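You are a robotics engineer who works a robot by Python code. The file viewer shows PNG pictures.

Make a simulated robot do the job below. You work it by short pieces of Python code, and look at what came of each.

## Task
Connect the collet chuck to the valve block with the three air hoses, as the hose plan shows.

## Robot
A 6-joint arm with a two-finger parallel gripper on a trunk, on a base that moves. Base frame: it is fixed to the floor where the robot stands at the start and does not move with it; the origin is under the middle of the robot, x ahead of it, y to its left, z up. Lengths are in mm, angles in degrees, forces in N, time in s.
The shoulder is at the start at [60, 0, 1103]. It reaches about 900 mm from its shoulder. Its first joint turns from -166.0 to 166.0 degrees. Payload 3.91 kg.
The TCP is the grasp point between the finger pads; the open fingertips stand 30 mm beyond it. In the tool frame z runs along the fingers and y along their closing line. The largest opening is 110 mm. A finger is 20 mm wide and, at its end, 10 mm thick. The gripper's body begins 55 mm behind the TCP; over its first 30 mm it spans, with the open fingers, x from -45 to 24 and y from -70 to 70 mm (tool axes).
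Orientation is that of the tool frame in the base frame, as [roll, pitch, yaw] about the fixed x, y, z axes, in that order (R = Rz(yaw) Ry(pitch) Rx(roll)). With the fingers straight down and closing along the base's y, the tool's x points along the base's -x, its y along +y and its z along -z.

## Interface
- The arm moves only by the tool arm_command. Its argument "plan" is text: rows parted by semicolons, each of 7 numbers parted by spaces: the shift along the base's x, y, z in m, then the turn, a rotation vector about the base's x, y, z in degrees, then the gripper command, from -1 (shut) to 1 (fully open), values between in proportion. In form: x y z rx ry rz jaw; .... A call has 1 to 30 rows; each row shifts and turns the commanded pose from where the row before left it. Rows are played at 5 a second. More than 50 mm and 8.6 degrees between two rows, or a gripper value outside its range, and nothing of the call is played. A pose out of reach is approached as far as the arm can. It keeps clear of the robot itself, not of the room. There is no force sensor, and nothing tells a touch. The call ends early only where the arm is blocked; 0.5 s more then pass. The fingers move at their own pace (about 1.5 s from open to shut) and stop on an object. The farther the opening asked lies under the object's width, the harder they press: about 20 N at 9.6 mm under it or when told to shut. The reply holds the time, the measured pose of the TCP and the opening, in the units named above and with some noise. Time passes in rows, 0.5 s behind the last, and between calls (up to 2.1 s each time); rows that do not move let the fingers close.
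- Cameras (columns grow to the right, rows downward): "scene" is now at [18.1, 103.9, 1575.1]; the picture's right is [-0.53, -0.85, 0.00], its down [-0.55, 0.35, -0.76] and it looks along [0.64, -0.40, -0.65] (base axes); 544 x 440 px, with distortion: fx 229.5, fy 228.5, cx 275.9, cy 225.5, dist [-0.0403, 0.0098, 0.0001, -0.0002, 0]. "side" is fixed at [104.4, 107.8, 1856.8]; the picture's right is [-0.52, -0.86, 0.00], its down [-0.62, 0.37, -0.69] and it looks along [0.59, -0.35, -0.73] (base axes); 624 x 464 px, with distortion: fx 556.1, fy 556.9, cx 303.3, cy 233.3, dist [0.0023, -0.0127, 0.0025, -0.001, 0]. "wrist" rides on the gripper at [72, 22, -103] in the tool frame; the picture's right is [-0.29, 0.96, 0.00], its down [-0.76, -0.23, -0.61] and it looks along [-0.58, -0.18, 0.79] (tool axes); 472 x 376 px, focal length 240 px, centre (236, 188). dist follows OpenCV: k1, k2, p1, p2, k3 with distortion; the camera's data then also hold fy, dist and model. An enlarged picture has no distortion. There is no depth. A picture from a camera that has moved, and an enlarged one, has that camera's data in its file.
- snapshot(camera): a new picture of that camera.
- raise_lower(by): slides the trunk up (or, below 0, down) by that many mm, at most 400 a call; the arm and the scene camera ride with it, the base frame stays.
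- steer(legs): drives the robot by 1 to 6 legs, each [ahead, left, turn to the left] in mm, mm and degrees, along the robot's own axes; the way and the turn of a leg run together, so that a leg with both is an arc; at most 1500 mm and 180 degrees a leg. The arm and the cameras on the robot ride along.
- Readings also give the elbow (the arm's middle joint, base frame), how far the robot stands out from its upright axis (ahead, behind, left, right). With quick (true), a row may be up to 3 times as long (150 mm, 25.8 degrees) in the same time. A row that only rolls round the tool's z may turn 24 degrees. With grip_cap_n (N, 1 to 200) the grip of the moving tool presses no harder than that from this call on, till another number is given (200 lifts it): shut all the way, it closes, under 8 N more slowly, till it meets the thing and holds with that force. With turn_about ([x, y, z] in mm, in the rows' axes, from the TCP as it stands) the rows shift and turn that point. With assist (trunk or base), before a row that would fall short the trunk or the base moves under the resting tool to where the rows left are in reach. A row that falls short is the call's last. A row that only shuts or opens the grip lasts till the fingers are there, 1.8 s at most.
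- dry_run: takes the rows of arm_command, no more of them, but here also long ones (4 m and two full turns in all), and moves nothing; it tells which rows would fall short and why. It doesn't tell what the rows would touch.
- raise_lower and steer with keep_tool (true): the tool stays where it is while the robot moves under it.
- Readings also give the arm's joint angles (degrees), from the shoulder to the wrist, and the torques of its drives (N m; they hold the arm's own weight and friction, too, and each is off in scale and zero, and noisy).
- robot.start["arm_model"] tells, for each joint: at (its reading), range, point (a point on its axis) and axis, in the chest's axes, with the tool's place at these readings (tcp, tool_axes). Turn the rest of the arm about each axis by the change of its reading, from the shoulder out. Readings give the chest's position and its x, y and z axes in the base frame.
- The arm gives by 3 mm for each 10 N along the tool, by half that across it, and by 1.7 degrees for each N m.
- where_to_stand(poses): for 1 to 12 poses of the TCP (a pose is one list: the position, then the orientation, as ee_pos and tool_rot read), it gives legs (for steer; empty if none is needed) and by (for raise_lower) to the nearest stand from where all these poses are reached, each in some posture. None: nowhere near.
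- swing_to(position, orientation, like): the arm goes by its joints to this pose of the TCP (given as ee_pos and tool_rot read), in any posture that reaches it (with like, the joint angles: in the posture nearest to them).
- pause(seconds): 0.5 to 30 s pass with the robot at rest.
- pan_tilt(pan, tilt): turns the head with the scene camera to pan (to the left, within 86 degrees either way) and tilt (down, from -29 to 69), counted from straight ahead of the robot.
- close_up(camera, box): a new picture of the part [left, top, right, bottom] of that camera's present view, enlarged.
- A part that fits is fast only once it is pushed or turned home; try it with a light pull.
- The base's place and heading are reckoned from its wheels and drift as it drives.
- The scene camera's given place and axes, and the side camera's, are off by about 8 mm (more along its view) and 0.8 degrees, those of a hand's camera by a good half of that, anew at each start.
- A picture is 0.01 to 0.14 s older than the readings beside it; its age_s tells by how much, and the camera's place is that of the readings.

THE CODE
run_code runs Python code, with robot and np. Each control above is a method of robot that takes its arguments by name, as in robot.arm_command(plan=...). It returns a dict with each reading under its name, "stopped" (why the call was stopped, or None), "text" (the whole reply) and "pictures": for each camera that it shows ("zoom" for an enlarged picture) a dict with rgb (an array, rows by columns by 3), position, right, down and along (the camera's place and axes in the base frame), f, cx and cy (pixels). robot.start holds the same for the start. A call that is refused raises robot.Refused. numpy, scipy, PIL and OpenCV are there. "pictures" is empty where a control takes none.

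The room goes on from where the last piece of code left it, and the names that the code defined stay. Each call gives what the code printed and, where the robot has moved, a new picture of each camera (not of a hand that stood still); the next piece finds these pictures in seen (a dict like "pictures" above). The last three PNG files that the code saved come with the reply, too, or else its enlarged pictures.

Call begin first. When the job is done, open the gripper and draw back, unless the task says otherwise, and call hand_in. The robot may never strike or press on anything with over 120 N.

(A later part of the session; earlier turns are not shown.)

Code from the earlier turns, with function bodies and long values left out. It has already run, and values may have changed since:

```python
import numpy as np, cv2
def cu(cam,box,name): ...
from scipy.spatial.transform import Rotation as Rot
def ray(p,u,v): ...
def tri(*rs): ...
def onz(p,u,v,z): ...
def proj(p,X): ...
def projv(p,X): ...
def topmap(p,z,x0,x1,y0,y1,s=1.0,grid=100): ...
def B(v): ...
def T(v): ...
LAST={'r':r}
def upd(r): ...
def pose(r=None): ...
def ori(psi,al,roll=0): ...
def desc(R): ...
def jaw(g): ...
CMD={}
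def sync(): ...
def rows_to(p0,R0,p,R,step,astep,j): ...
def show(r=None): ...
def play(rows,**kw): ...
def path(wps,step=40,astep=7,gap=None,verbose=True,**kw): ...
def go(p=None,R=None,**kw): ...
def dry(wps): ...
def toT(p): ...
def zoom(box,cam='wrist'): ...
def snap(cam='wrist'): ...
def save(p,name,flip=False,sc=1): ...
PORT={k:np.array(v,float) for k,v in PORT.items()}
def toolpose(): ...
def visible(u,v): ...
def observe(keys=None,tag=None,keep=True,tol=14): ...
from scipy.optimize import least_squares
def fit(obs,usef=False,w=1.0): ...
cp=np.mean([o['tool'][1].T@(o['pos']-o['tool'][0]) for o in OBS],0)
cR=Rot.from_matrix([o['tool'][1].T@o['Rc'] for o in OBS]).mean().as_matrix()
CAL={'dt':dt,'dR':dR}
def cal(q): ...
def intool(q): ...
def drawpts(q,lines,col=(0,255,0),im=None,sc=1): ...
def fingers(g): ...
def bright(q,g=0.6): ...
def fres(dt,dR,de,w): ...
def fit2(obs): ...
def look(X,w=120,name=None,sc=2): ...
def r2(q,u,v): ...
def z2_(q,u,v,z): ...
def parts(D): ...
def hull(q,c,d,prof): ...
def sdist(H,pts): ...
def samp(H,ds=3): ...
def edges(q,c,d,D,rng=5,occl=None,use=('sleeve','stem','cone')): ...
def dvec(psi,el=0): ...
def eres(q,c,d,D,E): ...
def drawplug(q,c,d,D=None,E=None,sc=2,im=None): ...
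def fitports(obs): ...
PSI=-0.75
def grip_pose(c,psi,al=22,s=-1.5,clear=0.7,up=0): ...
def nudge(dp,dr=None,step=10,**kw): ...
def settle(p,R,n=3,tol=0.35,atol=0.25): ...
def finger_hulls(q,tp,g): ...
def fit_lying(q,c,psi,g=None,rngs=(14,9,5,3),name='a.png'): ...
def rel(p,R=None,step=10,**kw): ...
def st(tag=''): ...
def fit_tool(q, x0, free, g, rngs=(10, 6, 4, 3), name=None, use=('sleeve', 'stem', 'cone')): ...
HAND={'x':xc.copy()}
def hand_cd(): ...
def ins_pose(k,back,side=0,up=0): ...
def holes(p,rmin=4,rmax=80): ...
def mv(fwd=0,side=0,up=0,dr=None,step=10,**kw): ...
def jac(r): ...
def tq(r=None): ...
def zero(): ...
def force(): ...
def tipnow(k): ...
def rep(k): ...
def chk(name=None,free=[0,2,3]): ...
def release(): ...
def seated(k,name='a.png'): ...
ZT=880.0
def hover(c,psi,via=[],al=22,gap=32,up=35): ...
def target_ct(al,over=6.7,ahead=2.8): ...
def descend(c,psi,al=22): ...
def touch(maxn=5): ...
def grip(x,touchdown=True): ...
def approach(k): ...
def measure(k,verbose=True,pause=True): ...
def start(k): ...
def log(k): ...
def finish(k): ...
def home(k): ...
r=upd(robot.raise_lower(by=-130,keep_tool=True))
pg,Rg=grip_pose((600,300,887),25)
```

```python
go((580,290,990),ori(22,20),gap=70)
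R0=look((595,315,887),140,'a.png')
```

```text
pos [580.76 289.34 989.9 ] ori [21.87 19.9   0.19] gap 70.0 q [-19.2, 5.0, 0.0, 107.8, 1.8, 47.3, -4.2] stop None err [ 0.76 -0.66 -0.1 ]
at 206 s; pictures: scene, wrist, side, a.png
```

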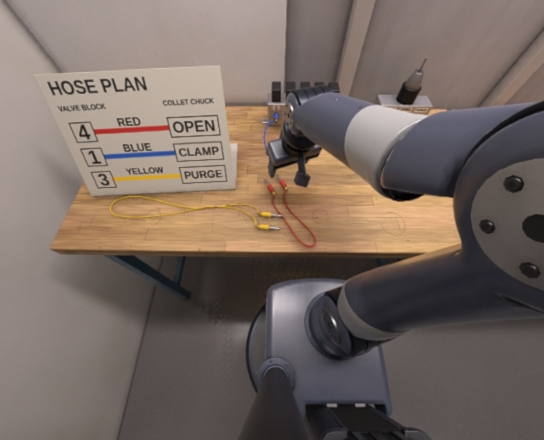

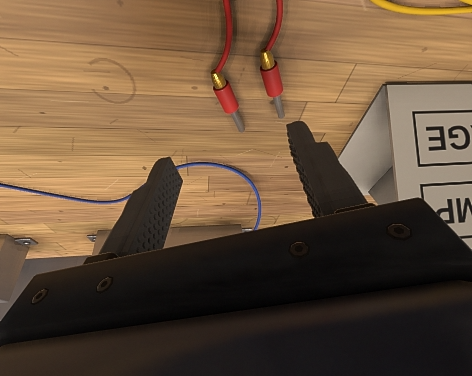

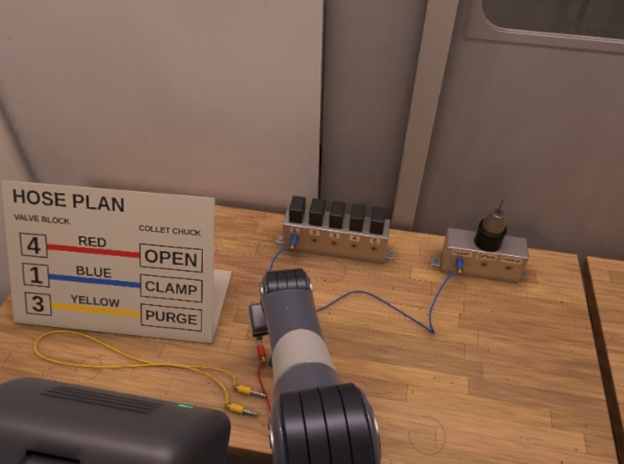

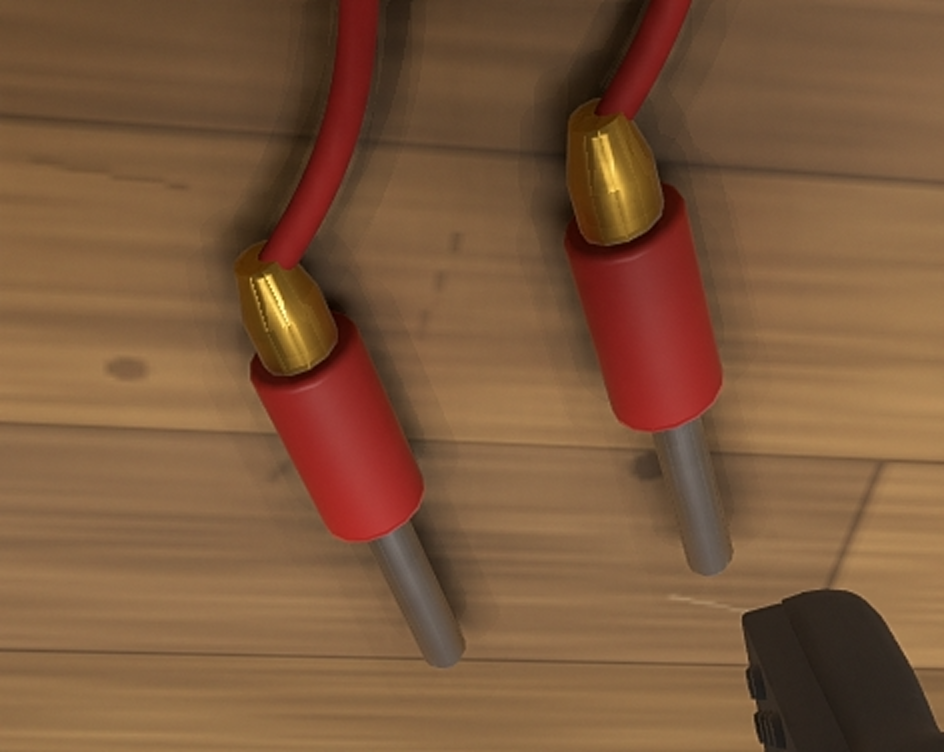

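```python
def guess(q,rear,tip):
    a=z2_(q,*rear,ZT+6.8);b=z2_(q,*tip,ZT+6.8);d=b-a;print('len',np.linalg.norm(d))
    return a+d*24/64,np.degrees(np.arctan2(d[1],d[0]))
print('sign corner',onz(cal(toT(seen['wrist'])),384,84,ZT))
cr1,pr1=fit_lying(R0,*guess(R0,(596,116),(711,560)),name=None)
cr2,pr2=fit_lying(R0,*guess(R0,(260,260),(447,653)),name=None)
c,psi=hover(cr2,pr2)
def target_ct(al,over=6.5,ahead=2.4):
    a=np.radians(al);up=np.array([-np.sin(a),0,-np.cos(a)]);fw=np.array([-np.cos(a),0,np.sin(a)])
    A=np.array([up[[0,2]],fw[[0,2]]]);b=[over+up@[9.8,0,30],ahead-12+fw@[-9.8,0,30]]
    x,z=np.linalg.solve(A,b);return np.array([x,0,z])
x,e=descend(c,psi)
if np.linalg.norm(e)<2: grip(x)
```

```text
sign corner [589.61 437.62 880.  ]
len 63.70024013571233
plug [585.76 333.88 886.83] 26.302842422340877 med 0.2746932946080278 145
len 63.693638203675974
plug [603.34 299.32 886.83] 26.632116796395845 med 0.25245617063333015 154
every row is in reach
pos [594.2  294.11 946.6 ] ori [26.59 21.8   0.46] gap 31.9 q [-17.8, 10.6, 0.0, 110.9, 6.2, 37.3, -13.5] stop None err [ 1.39  0.07 -0.66]
plug [603.96 297.96 886.83] 26.61104805617446 med 0.49838362549056825 184
in tool [ 1.34  2.24 34.   22.    0.07] tip [-35.75   2.29  48.98] med 0.28 205
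  to go [-0.32  2.36 -7.03] tq [0.44, -9.55, -0.27, -5.82, 0.04, -0.39, 0.11]
in tool [-1.01 -1.71 27.66 22.    0.07] tip [-38.1   -1.67  42.64] med 0.27 203
  to go [ 1.27 -1.28 -0.28] tq [0.56, -9.78, -0.3, -5.8, 0.04, -0.39, 0.07]
in tool [-0.24  0.15 28.   22.    0.06] tip [-37.33   0.19  42.98] med 0.27 200
  to go [-0.08  0.13 -0.88] tq [0.42, -9.62, -0.4, -5.56, 0.04, -0.38, 0.1]
  z 912.7 F [ 0.7 -0.2 -0.4]
  z 911.2 F [ 0.9 -0.2 -1.1]
  z 911.6 F [-1.1  0.4  0.3]
  z 911.6 F [-1.4  2.7 -4.4]
in tool [-1.27  0.16 26.59 22.    0.07] tip [-38.36   0.21  41.58] med 0.28 200
gap 12.8
in tool [-1.94  0.   27.17 22.    0.  ] tip [-39.03   0.    42.15] med 0.37 54
in tool [-1.91  0.   27.14 22.13  0.  ] tip [-38.96   0.    42.21] med 0.38 54
at 215 s; pictures: scene, wrist, side, a.png, b.png
```

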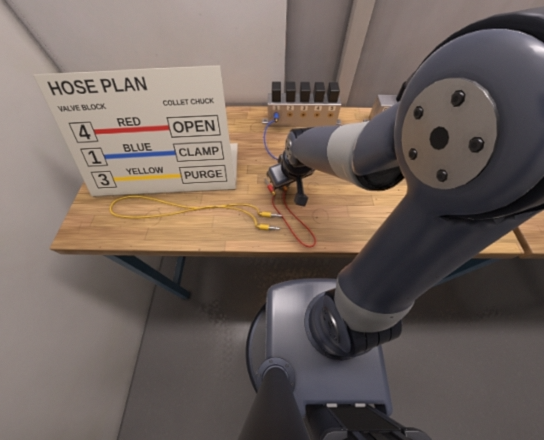

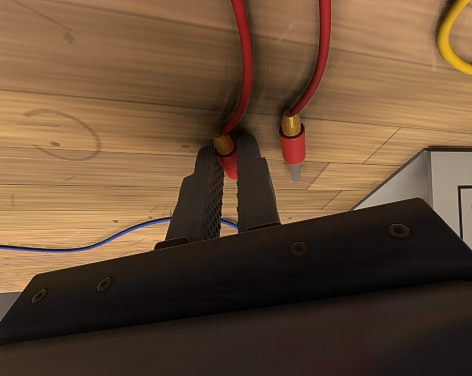

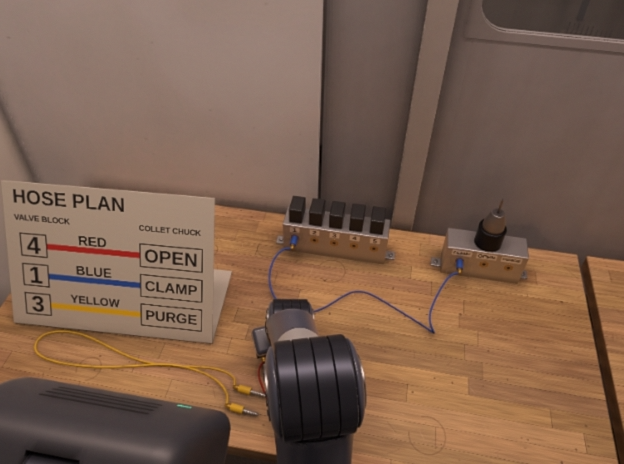

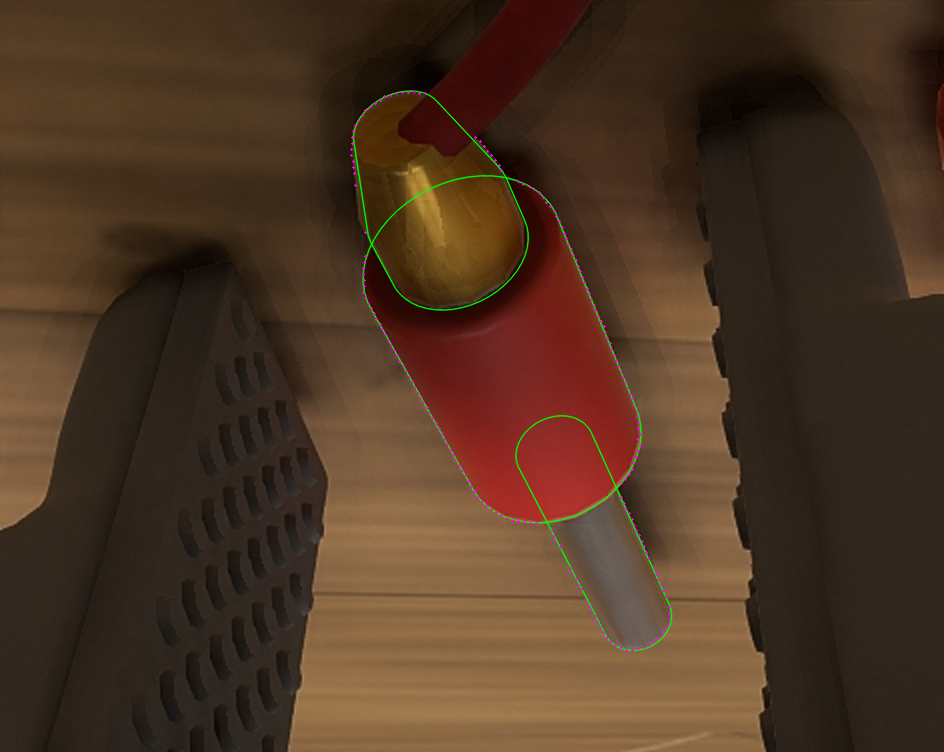

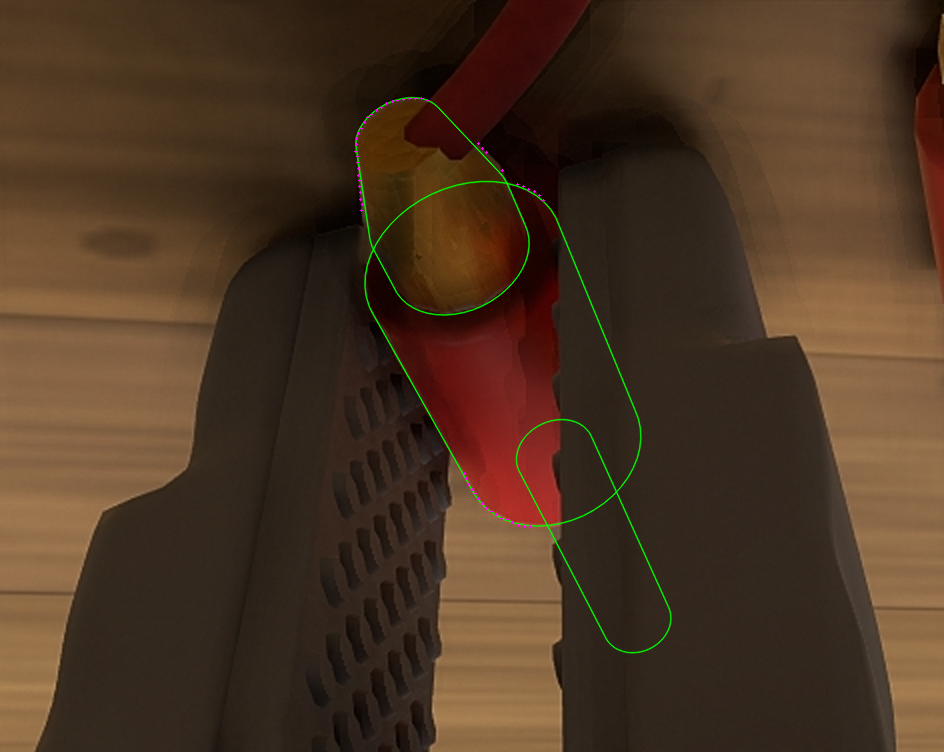

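```python
nudge([0,0,25],step=8,verbose=False)
W=[(CMD['p']+[0,-10,40],None),((680,220,980),ori(8,22)),ins_pose('4',30,14.5,5)]
path(W,step=20,astep=4)
HAND['x']=chk('b.png',[0,2]);chk()
e=approach('4')
```

```text
pos [779.64 198.34 957.1 ] ori [-0.9 21.7  0. ] gap 12.8 q [-4.4, 32.3, 0.0, 79.1, -2.2, 46.9, 5.8] stop None err [ 0.31  0.46 -1.76]
in tool [-1.98  0.   27.19 22.    0.  ] tip [-39.07   0.    42.17] med 0.42 57
in tool [-1.94  0.   27.13 22.11  0.  ] tip [-39.     0.    42.19] med 0.31 57
4 holes ['2', '3', '4'] shift [ 0.24 -0.21  0.62 -0.08  0.  ] res 0.01 | back,side,up [ 6.66 15.13  1.91] yaw,el [-0.15  0.09]
4 holes ['2', '3'] shift [ 1.25 -0.31 -0.47 -0.1  -0.05] res 0.01 | back,side,up [ 4.15  0.44 -0.61] yaw,el [-0.19  0.16]
at 223 s; pictures: scene, wrist, side, b.png
```

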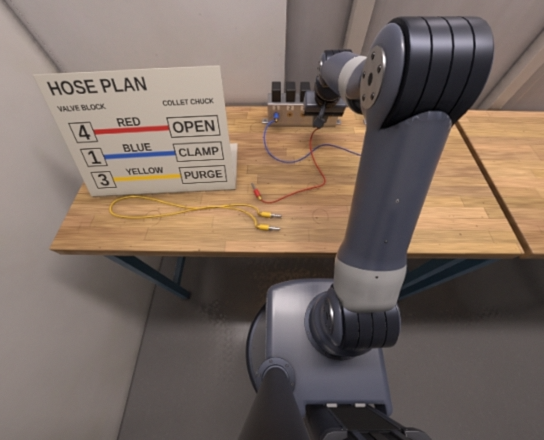

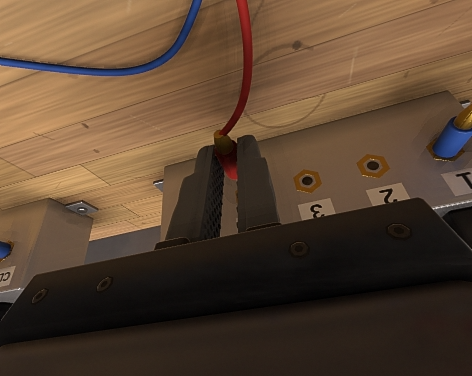

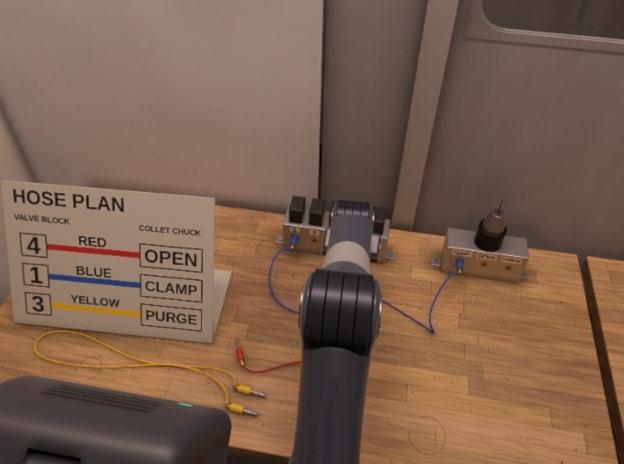

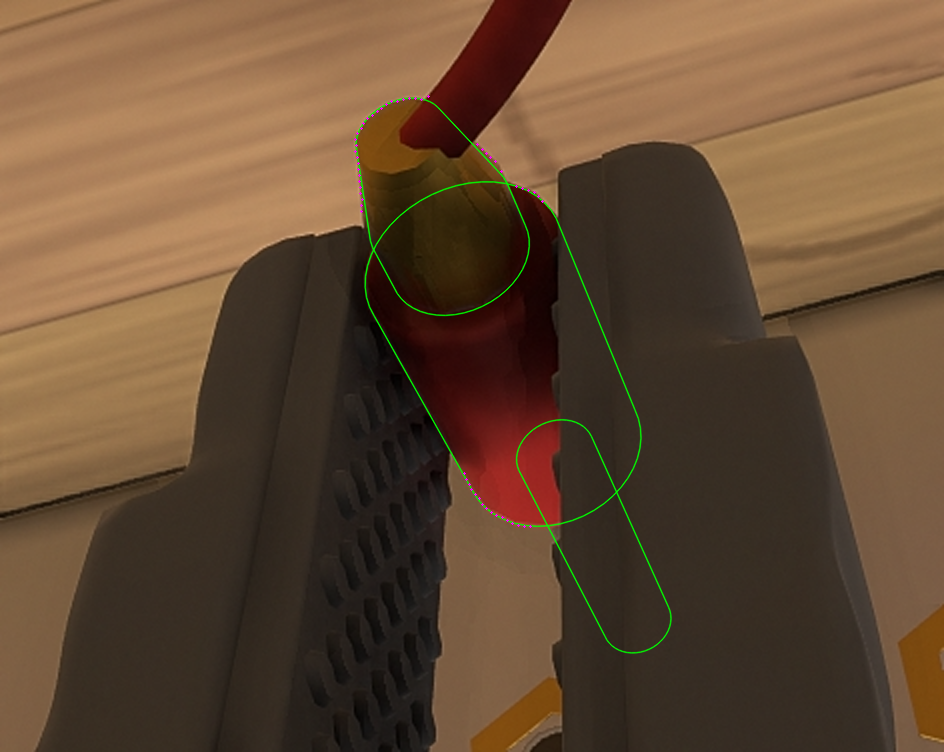

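```python
def plug_in(k):
    e=start(k)
    if e[0]>-5 or np.linalg.norm(force())>6: print('not started');return False
    if home(k):
        release();go(CMD['p'],ori(-10,22),gap=70);seated(k,'b.png');return True
    return False
plug_in('4')
```

```text
4 holes ['2', '3'] shift [ 1.26 -0.32 -0.48 -0.1  -0.05] res 0.01 | back,side,up [ 4.15  0.45 -0.57] yaw,el [-0.19  0.17]
4 holes ['2', '3'] shift [ 0.98  0.29  0.56 -0.1   0.02] res 0.01 | back,side,up [ 2.39 -0.63 -0.23] yaw,el [-0.07  0.16]
4 holes ['2', '3'] shift [ 0.99  0.3   0.56 -0.1   0.02] res 0.01 | back,side,up [ 2.4  -0.66 -0.23] yaw,el [-0.07  0.16]
4 holes ['2', '3'] shift [ 0.98  0.29  0.58 -0.1   0.03] res 0.01 | back,side,up [ 2.38 -0.64 -0.25] yaw,el [-0.07  0.16]
4 holes ['2', '3'] shift [ 0.94  0.3   0.57 -0.09  0.02] res 0.00 | back,side,up [ 2.54 -0.14 -0.04] yaw,el [-0.07  0.16]
tip [ 0.22 -1.36 -0.98] F [-0.1  0.4 -0.1] lag [-0.   1.2  1.8] ori [-0.9 22.1  0. ] gap 12.8
tip [-3.02  0.62 -0.08] F [-0.1  0.4  0.1] lag [-0.7 -0.7  1. ] ori [-0.9 22.2  0. ] gap 12.8
tip [-4.02  0.23  0.72] F [ 0.1  0.5 -0.2] lag [ 0.7 -0.4  0.1] ori [-0.9 22.1  0. ] gap 12.8
tip [-6.66 -0.29  0.32] F [ 0.8 -0.9 -1.8] lag [0.6 0.2 0.6] ori [-0.8 22.2  0. ] gap 12.8
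4 holes ['2', '3'] shift [-0.11  0.27 -0.   -0.03  0.06] res 0.00 | back,side,up [-6.59  0.11  0.74] yaw,el [0.07 0.18]
in tool [-2.19  0.   27.43 21.68  0.  ] tip [-39.36   0.    42.21] med 0.33 54
(9.4:2) (9.4:4) (11.3:3) (14.1:3) (15.9:4) (17.1:7) (17.6:8) (16.9:10) (20.8:8) (22.5:9) (25.0:9) (27.2:9) (28.2:11) (28.3:17) (28.3:21) 
depth 27.97 side 0.15 up 0.21 F [20.  -1.5 -1.1]
in tool [-1.97  0.   27.25 21.37  0.  ] tip [-39.22   0.    41.82] med 0.30 59
depth 27.87 side 0.16 up 0.51 F [-7.  -3.6  2.6]
in tool [-2.04  0.   27.29 21.21  0.  ] tip [-39.33   0.    41.76] med 0.46 59
depth 28.03 side 0.08 up 0.11 F [17.6 -2.3 -1.7]
depth 27.97 side 0.12 up 0.24 F [ 0.3 -4.   1.2]
pos [804.87 182.27 998.  ] ori [-10.23  21.8    0.19] gap 69.3 q [-3.7, 33.7, 0.0, 69.4, -5.7, 55.6, 15.6] stop None err [-0.07 -0.42  0.4 ]
at 254 s; pictures: scene, wrist, side, a.png, b.png
```

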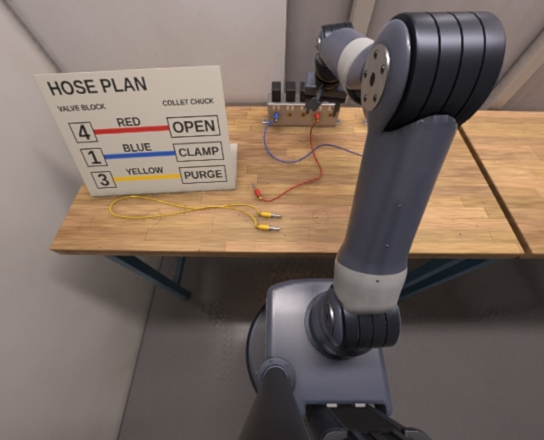

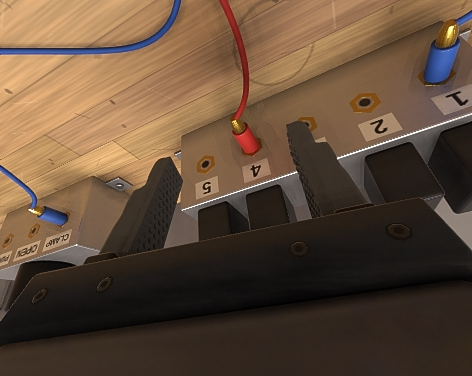

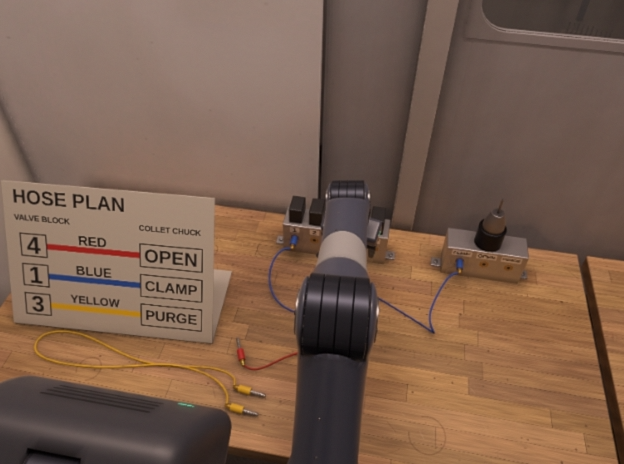

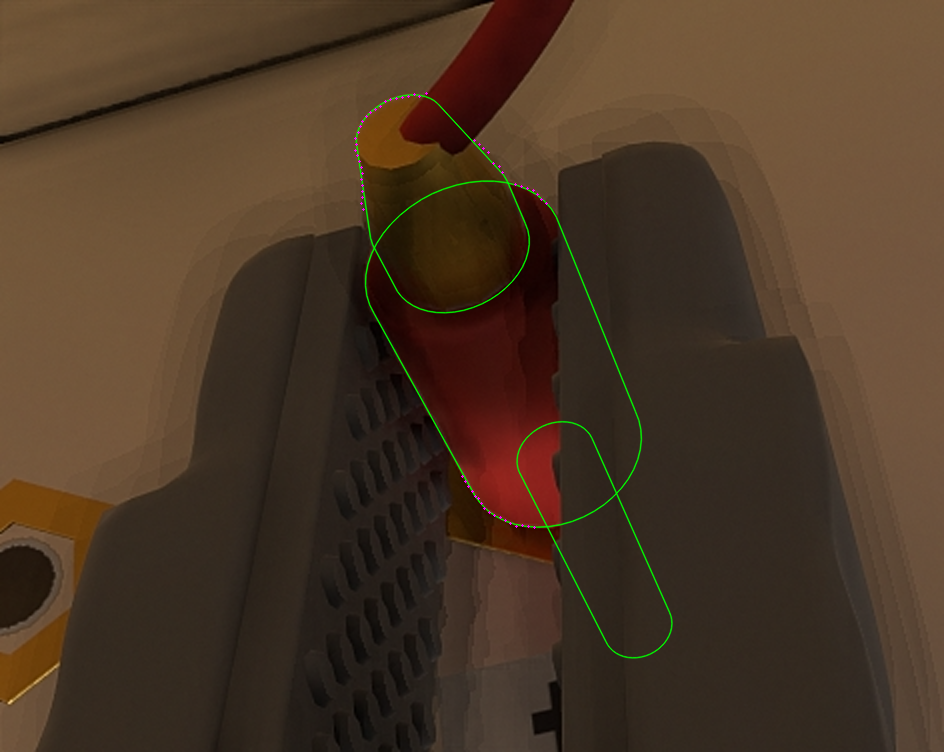

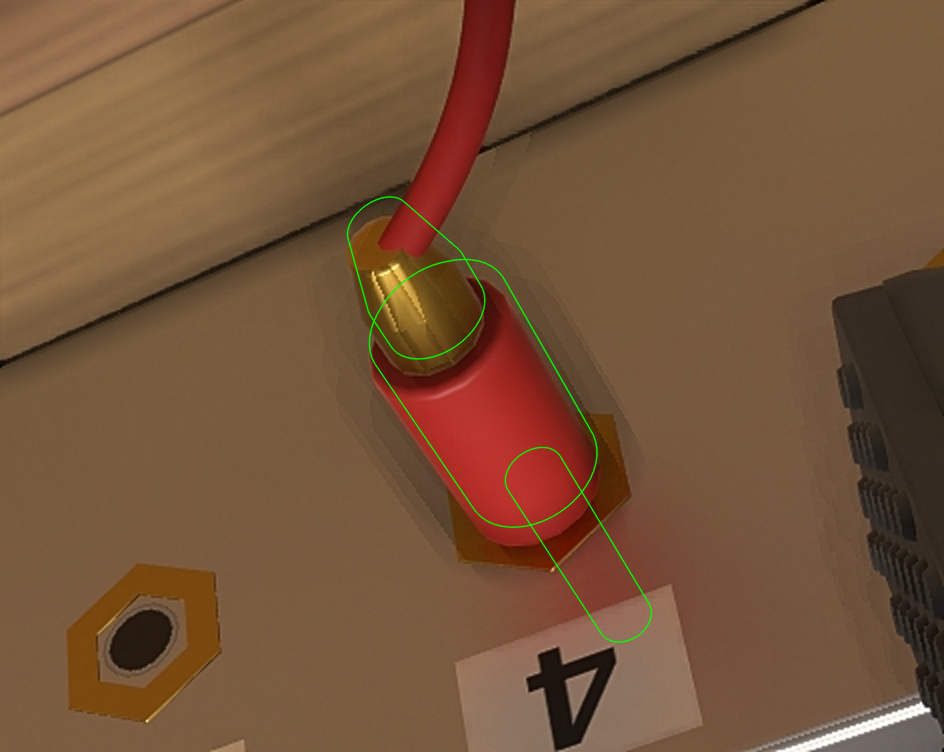

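```python
path([((720,200,1010),ori(5,22)),((550,345,985),ori(25,20))],gap=60)
R1=look((572,372,887),140,'a.png')
```

```text
pos [547.56 345.38 985.4 ] ori [24.87 19.8  -0.09] gap 59.3 q [-31.2, 4.1, 0.0, 109.4, -2.8, 46.7, 7.3] stop None err [-2.44  0.38  0.4 ]
at 257 s; pictures: scene, wrist, side, a.png
```

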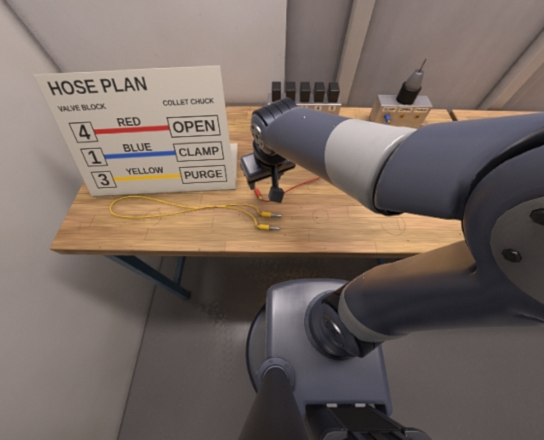

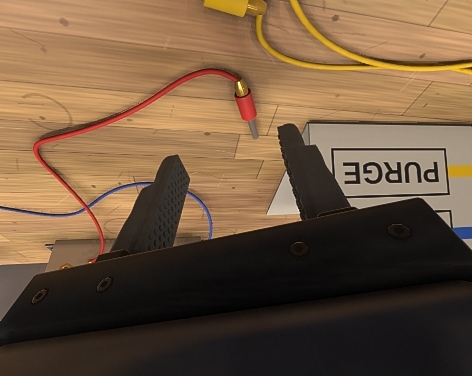

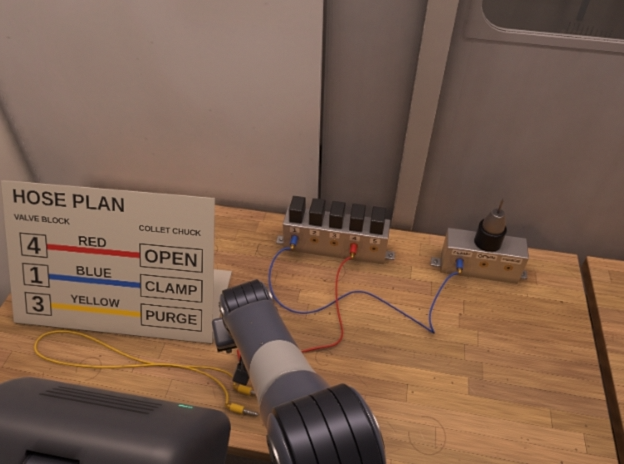

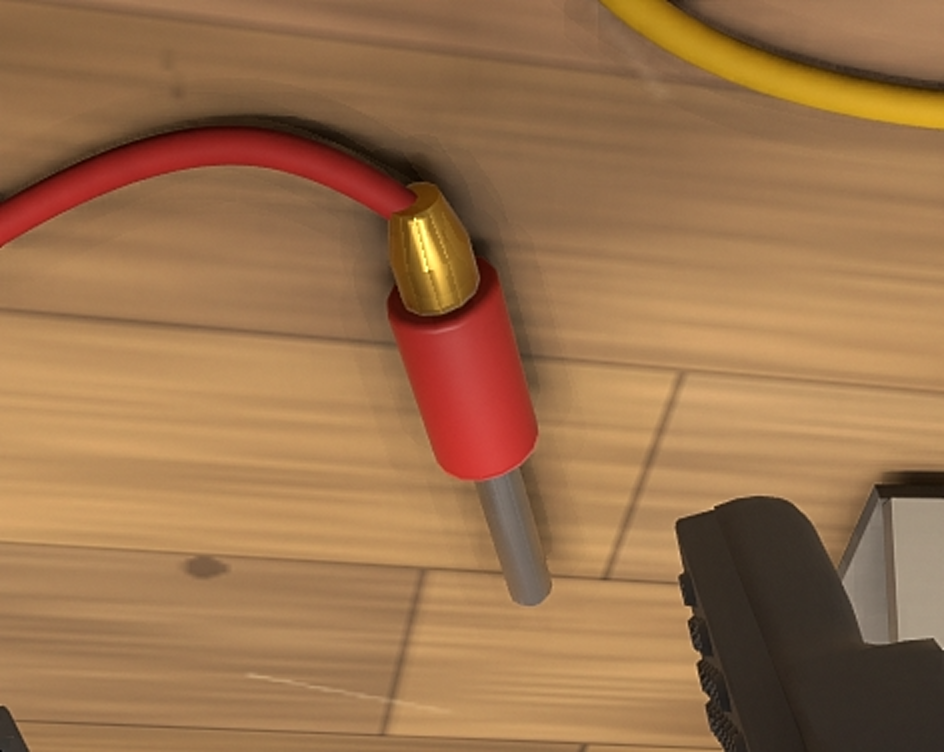

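```python
c,psi=fit_lying(R1,*guess(R1,(420,197),(532,591)),name=None)
c,psi=hover(c,psi)
x,e=descend(c,psi)
if np.linalg.norm(e)<2: grip(x)
```

```text
len 64.01056111739649
plug [571.34 371.27 886.83] 25.004392422495187 med 0.26651045847927435 148
every row is in reach
pos [560.56 366.25 945.  ] ori [24.8 21.8  0. ] gap 31.8 q [-33.3, 10.4, 0.0, 111.2, -4.9, 36.8, 11.3] stop None err [-0.11 -0.04 -2.26]
Traceback (most recent call last):
  File "code23", line 29, in fit_lying
    s=least_squares(lambda x:eres(q,np.r_[x[:2],ZT+DIM['r']],dvec(x[2]),DIM,E),x,loss='cauchy',f_scale=0.8,diff_step=1e-5,max_nfev=30);x=s.x
  File "code23", line 29, in <lambda>
    s=least_squares(lambda x:eres(q,np.r_[x[:2],ZT+DIM['r']],dvec(x[2]),DIM,E),x,loss='cauchy',f_scale=0.8,diff_step=1e-5,max_nfev=30);x=s.x
                             ~~~~^^^^^^^^^^^^^^^^^^^^^^^^^^^^^^^^^^^^^^^^^^^^^
  File "code20", line 42, in eres
    pf=parts(D);return np.concatenate([sdist(hull(q,c,d,pf[k]),E[k]) for k in E if len(E[k])]+[np.zeros(0)])
                                             ~~~~^^^^^^^^^^^^^
  File "code20", line 14, in hull
    u,v=projv(q,X);p=np.stack([u,v],1);return p[ConvexHull(p).vertices]
                                                ~~~~~~~~~~^^^
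scipy.spatial._qhull.QhullError: QH6421 qhull internal error (qh_maxsimplex): qh.MAXwidth required for qh_maxsimplex.  Used to estimate determinate

While executing:  | qhull i Qt
Options selected for Qhull 2020.2.r 2020/08/31:
  run-id 792901137  incidence  Qtriangulate  _pre-merge  _zero-centrum
  _max-width  0  Error-roundoff 8.6e-12  _one-merge 4.3e-11
  _near-inside 2.1e-10  Visible-distance 1.7e-11  U-max-coplanar 1.7e-11
  Width-outside 3.4e-11  _wide-facet 1e-10  _maxoutside 5.1e-11

A Qhull internal error has occurred.  Please send the input and output to
qhull_bug@qhull.org. If you can duplicate the error with logging ('T4z'), please
include the log file.
at 259 s; pictures: scene, wrist, side, 821_zoom.png
```

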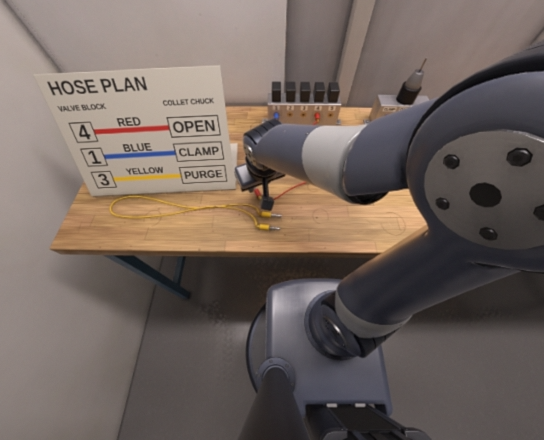

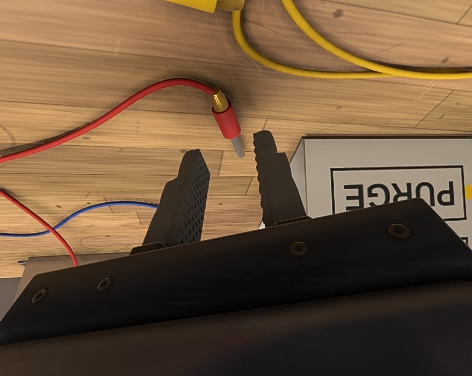

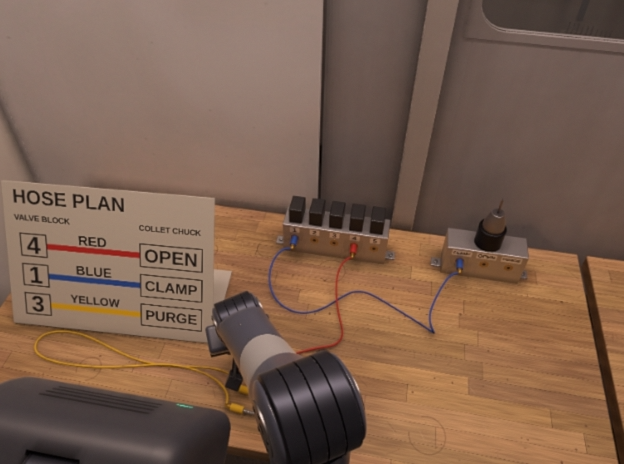

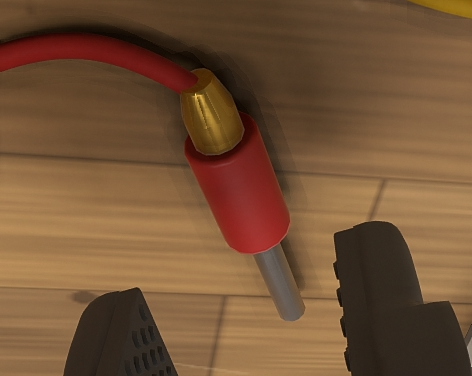

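```python
_ls=least_squares
def least_squares(f,x0,**kw):
    x0=np.array(x0,float)
    if kw.get('loss')=='cauchy': kw['bounds']=(x0-8,x0+8)
    return _ls(f,x0,**kw)
q=look(c,130);c,psi=fit_lying(q,c,psi)
x,e=descend(c,psi)
if np.linalg.norm(e)<2: grip(x)
```

```text
plug [570.21 371.76 886.83] 24.951419487326636 med 0.48210790371071255 184
in tool [ 1.95 -0.16 34.7  21.8   0.21] tip [-35.19  -0.01  49.56] med 0.27 212
  to go [ 0.47  0.04 -7.92] tq [0.58, -9.56, -0.31, -5.97, -0.07, -0.39, 0.08]
in tool [-0.49  0.28 26.04 21.8   0.22] tip [-37.63   0.43  40.9 ] med 0.25 209
  to go [-0.58  0.04  1.03] tq [0.52, -9.87, -0.3, -5.51, -0.07, -0.36, 0.1]
in tool [-1.08  0.21 26.88 21.8   0.2 ] tip [-38.22   0.35  41.73] med 0.26 207
  to go [0.23 0.34 0.47] tq [0.63, -9.71, -0.12, -5.71, -0.07, -0.39, 0.07]
  z 912.6 F [-0.   0.2 -0.1]
  z 911.2 F [-0.   0.3 -2.1]
in tool [-1.63 -0.73 26.52 21.8   0.24] tip [-38.77  -0.56  41.37] med 0.28 204
gap 12.9
in tool [-1.74  0.   26.98 21.8   0.  ] tip [-38.88   0.    41.83] med 0.59 49
in tool [-2.66  0.   28.13 20.41  0.  ] tip [-40.15   0.    42.08] med 0.39 51
at 266 s; pictures: scene, wrist, side, a.png, b.png
```

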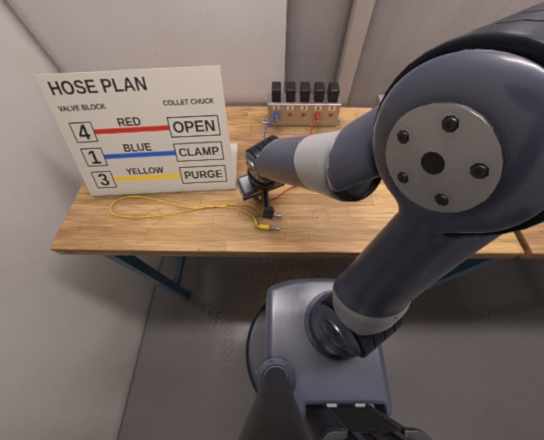

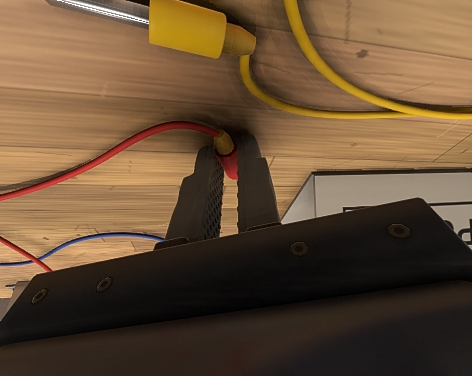

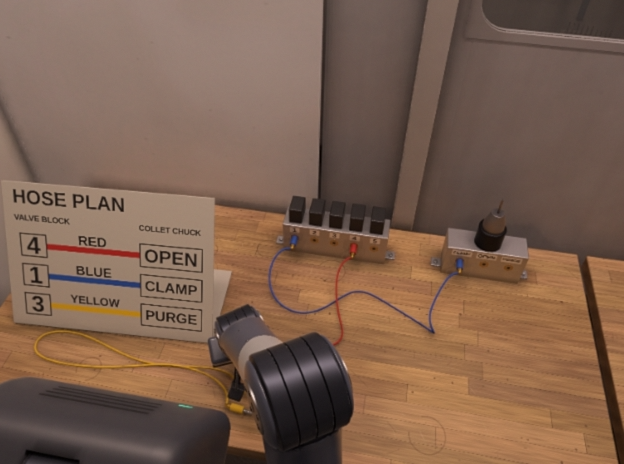

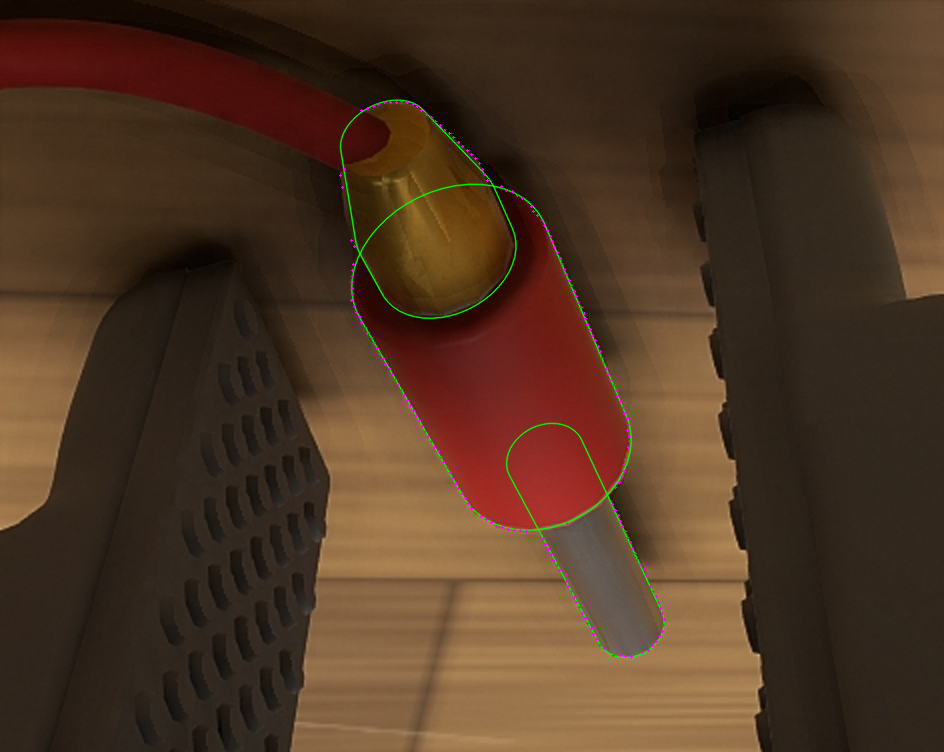

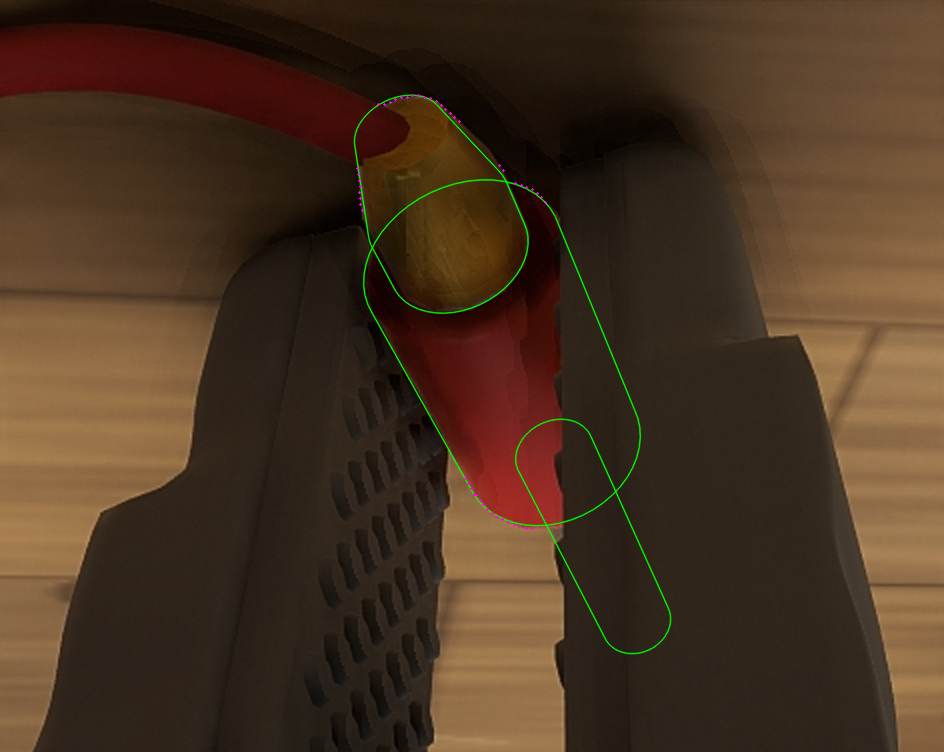

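```python
nudge([0,0,25],step=8,verbose=False)
W=[(CMD['p']+[0,-10,30],None),((550,250,975),ori(15,22)),((570,100,975),ori(0,22)),((660,-50,980),ori(0,22)),((730,-92,975),ori(0,22)),ins_pose('OPEN',30,14.5,3)]
path(W,step=20,astep=4)
xx=chk('b.png',[0,2]);chk();print(HAND)
e=approach('OPEN')
```

```text
pos [775.   -88.58 956.5 ] ori [-0.95 21.6   0.37] gap 12.9 q [28.1, 41.2, 0.0, 64.5, 12.4, 55.7, -33.1] stop None err [-0.96 -1.35 -0.1 ]
in tool [-1.97  0.   27.38 21.8   0.  ] tip [-39.11   0.    42.23] med 0.69 58
in tool [-2.13  0.   27.47 20.73  0.  ] tip [-39.54   0.    41.63] med 0.58 58
{'x': array([-1.74,  0.  , 26.98, 21.8 ,  0.  ]), 'pre': array([-1.63,  0.  , 26.52, 21.8 ,  0.  ])}
OPEN holes ['OPEN', 'PURGE'] shift [ 0.23  0.79  0.04 -0.02 -0.01] res 0.00 | back,side,up [ 5.3  14.96  0.53] yaw,el [0.29 0.1 ]
OPEN holes [] shift [0.6 0.3 0.5 0.  0. ] res 0.00 | back,side,up [ 3.92 -0.95 -1.12] yaw,el [0.29 0.15]
at 278 s; pictures: scene, wrist, side, b.png
```

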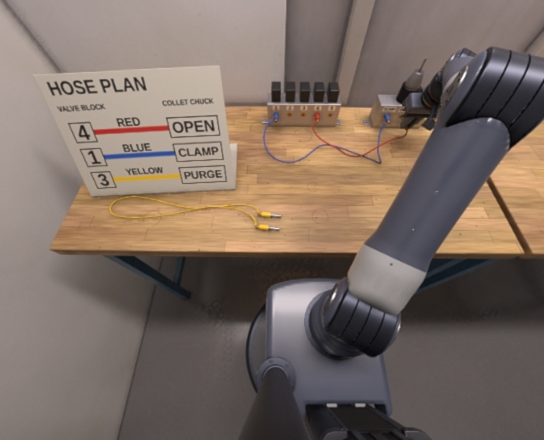

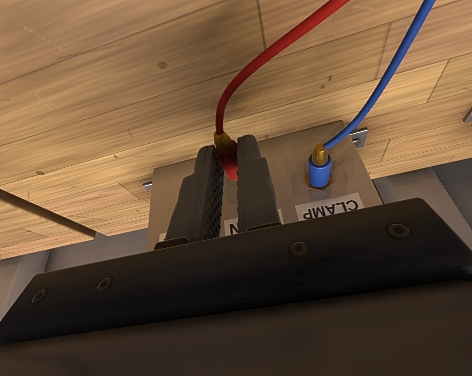

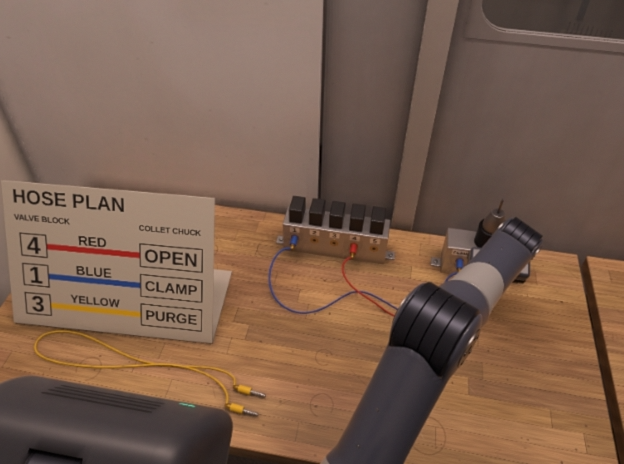

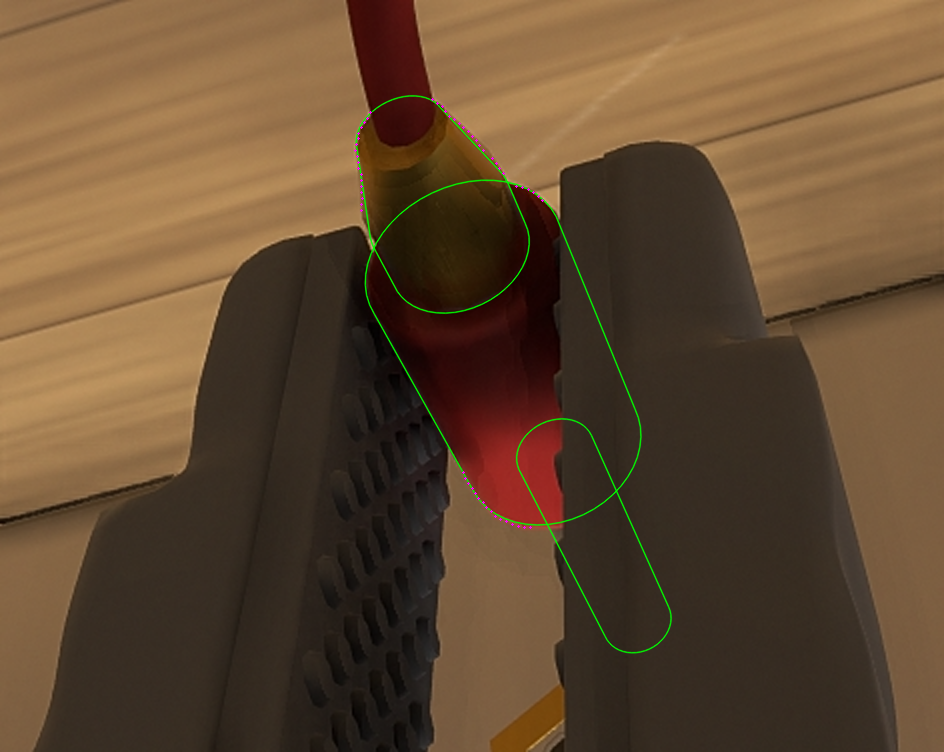

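```python
HAND['x']=np.array([-1.9,0,27.15,21.6,0])
GRPS={'v':list('12345'),'c':['CLAMP','OPEN','PURGE']}
def grp(k): return 'v' if k in list('12345') else 'c'
def face_pts(k,a,b):
    return PORT[k]+a[...,None]*dvec(PSI+90)+b[...,None]*np.array([0,0,1.])
def free_mask(q,X):
    u,v=projv(q,X);ok=(u>3)&(v>3)&(u<468)&(v<372)
    U=(u-q['cx'])/q['f']*239.9+236;V_=(v-q['cy'])/q['f']*239.9+188
    poly=np.array([(-50,283),(30,268),(148,243),(160,228),(178,175),(196,140),(208,122),(232,120),(258,130),(272,155),(286,218),(420,192),(480,200),(480,400),(-50,400)],np.float32)
    from matplotlib.path import Path as MP
    return ok&~MP(poly).contains_points(np.stack([U,V_],-1).reshape(-1,2)).reshape(U.shape)
try:
    import matplotlib
except Exception as ex:
    print('no mpl')
    _m=np.zeros((376*2,472*2),np.uint8)
    cv2.fillPoly(_m,[2*np.array([(-50,283),(30,268),(148,243),(160,228),(178,175),(196,140),(208,122),(232,120),(258,130),(272,155),(286,218),(420,192),(480,200),(480,400),(-50,400)],np.int32)],1)
    def free_mask(q,X):
        u,v=projv(q,X);ok=(u>3)&(v>3)&(u<468)&(v<372)
        U=(u-q['cx'])/q['f']*239.9+236;V_=(v-q['cy'])/q['f']*239.9+188
        return ok&(_m[np.clip((V_*2).astype(int),0,751),np.clip((U*2).astype(int),0,943)]==0)
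def rect(q,k,a0,a1,b0,b1,dl=np.zeros(3),s=0.2):
    a,b=np.meshgrid(np.arange(a1,a0,-s),np.arange(b1,b0,-s));X=face_pts(k,a,b)+dl
    u,v=projv(q,X);return cv2.remap(q['rgb'],u.astype(np.float32),v.astype(np.float32),cv2.INTER_CUBIC),free_mask(q,X)
def measure2(k,extra=(),verbose=True,pause=True):
    # extra: list of (face point, x, y, sigma) rays found by tracking
    if pause: upd(robot.pause(seconds=0.5))
    s=cal(snap());obs=[]
    for kk in GRPS[grp(k)]:
        u,v=proj(s,PORT[kk])
        if not(15<u<457 and 15<v<361): continue
        bx=np.clip(u-39,0,472-78);by=np.clip(v-31,0,376-62)
        q=cal(zoom([bx,by,bx+78,by+62]));pu=proj(q,PORT[kk]);dist=(PORT[kk]-q['position'])@q['along']
        hs=[h for h in holes(q) if np.hypot(h[0]-pu[0],h[1]-pu[1])<5*q['f']/dist]
        if len(hs)==1: obs.append((kk,PORT[kk],(hs[0][0]-q['cx'])/q['f'],(hs[0][1]-q['cy'])/q['f'],0.04))
    for name,P_ in PATCH.get(grp(k),{}).items():
        o=track(s,P_)
        if o is not None: obs.append((name,)+o)
    Rc=np.stack([s['right'],s['down'],s['along']],1)
    Rt=Rc@(cR@CAL['dR']).T;pt=s['position']-Rt@(cp+cR@CAL['dt'])
    def res(x):
        out=[];Rr=Rot.from_rotvec([x[3],0,x[4]],degrees=True).as_matrix()
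        for kk,X,xx,yy,sg in obs:
            c=Rc.T@(PORT[k]+Rr@(X-PORT[k])+x[:3]-s['position'])
            out+=[(c[0]-xx*c[2])/sg,(c[1]-yy*c[2])/sg]
        return np.r_[out,(x[:3]-[0.6,0.3,0.3])/0.8,x[3:]/0.2]
    so=least_squares(res,np.zeros(5));dl=so.x[:3];LAST['fit']=(k,so.x)
    c_,d_=hand_cd();tip=pt+Rt@(c_+40*d_);e=tip-(PORT[k]+dl);d=Rt@d_
    out=np.array([-e@dvec(PSI),e@dvec(PSI+90),e[2]])
    ang=np.degrees([np.arctan2(d[1],d[0]),np.arcsin(d[2])])-[PSI,0]
    if verbose: print(k,'marks',[o[0] for o in obs],'shift',so.x,'res %.1f sd'%(np.abs(np.r_[0,so.fun[:-5]]).max()),'| back,side,up',out,'yaw,el',ang)
    return out,ang
PATCH={}
measure=measure2
mv(-2,15.5,1);e,_=measure('OPEN')
qa=cal(zoom([240,110,400,238]));qb=cal(zoom([90,130,250,258]))
dl=LAST['fit'][1][:3]
ia,ma=rect(qa,'OPEN',-90,90,-55,35,dl);ib,mb=rect(qb,'OPEN',-90,90,-55,35,dl)
im=np.where(ma[...,None],ia,np.where(mb[...,None],ib,0)).astype(np.uint8);save(im,'a.png')
```

```text
no mpl
OPEN marks ['OPEN', 'PURGE'] shift [-0.56 -0.15  0.01 -0.07 -0.05] res 0.2 sd | back,side,up [ 6.16 15.91  0.42] yaw,el [0.19 0.25]
at 279 s; pictures: scene, wrist, side, a.png
```

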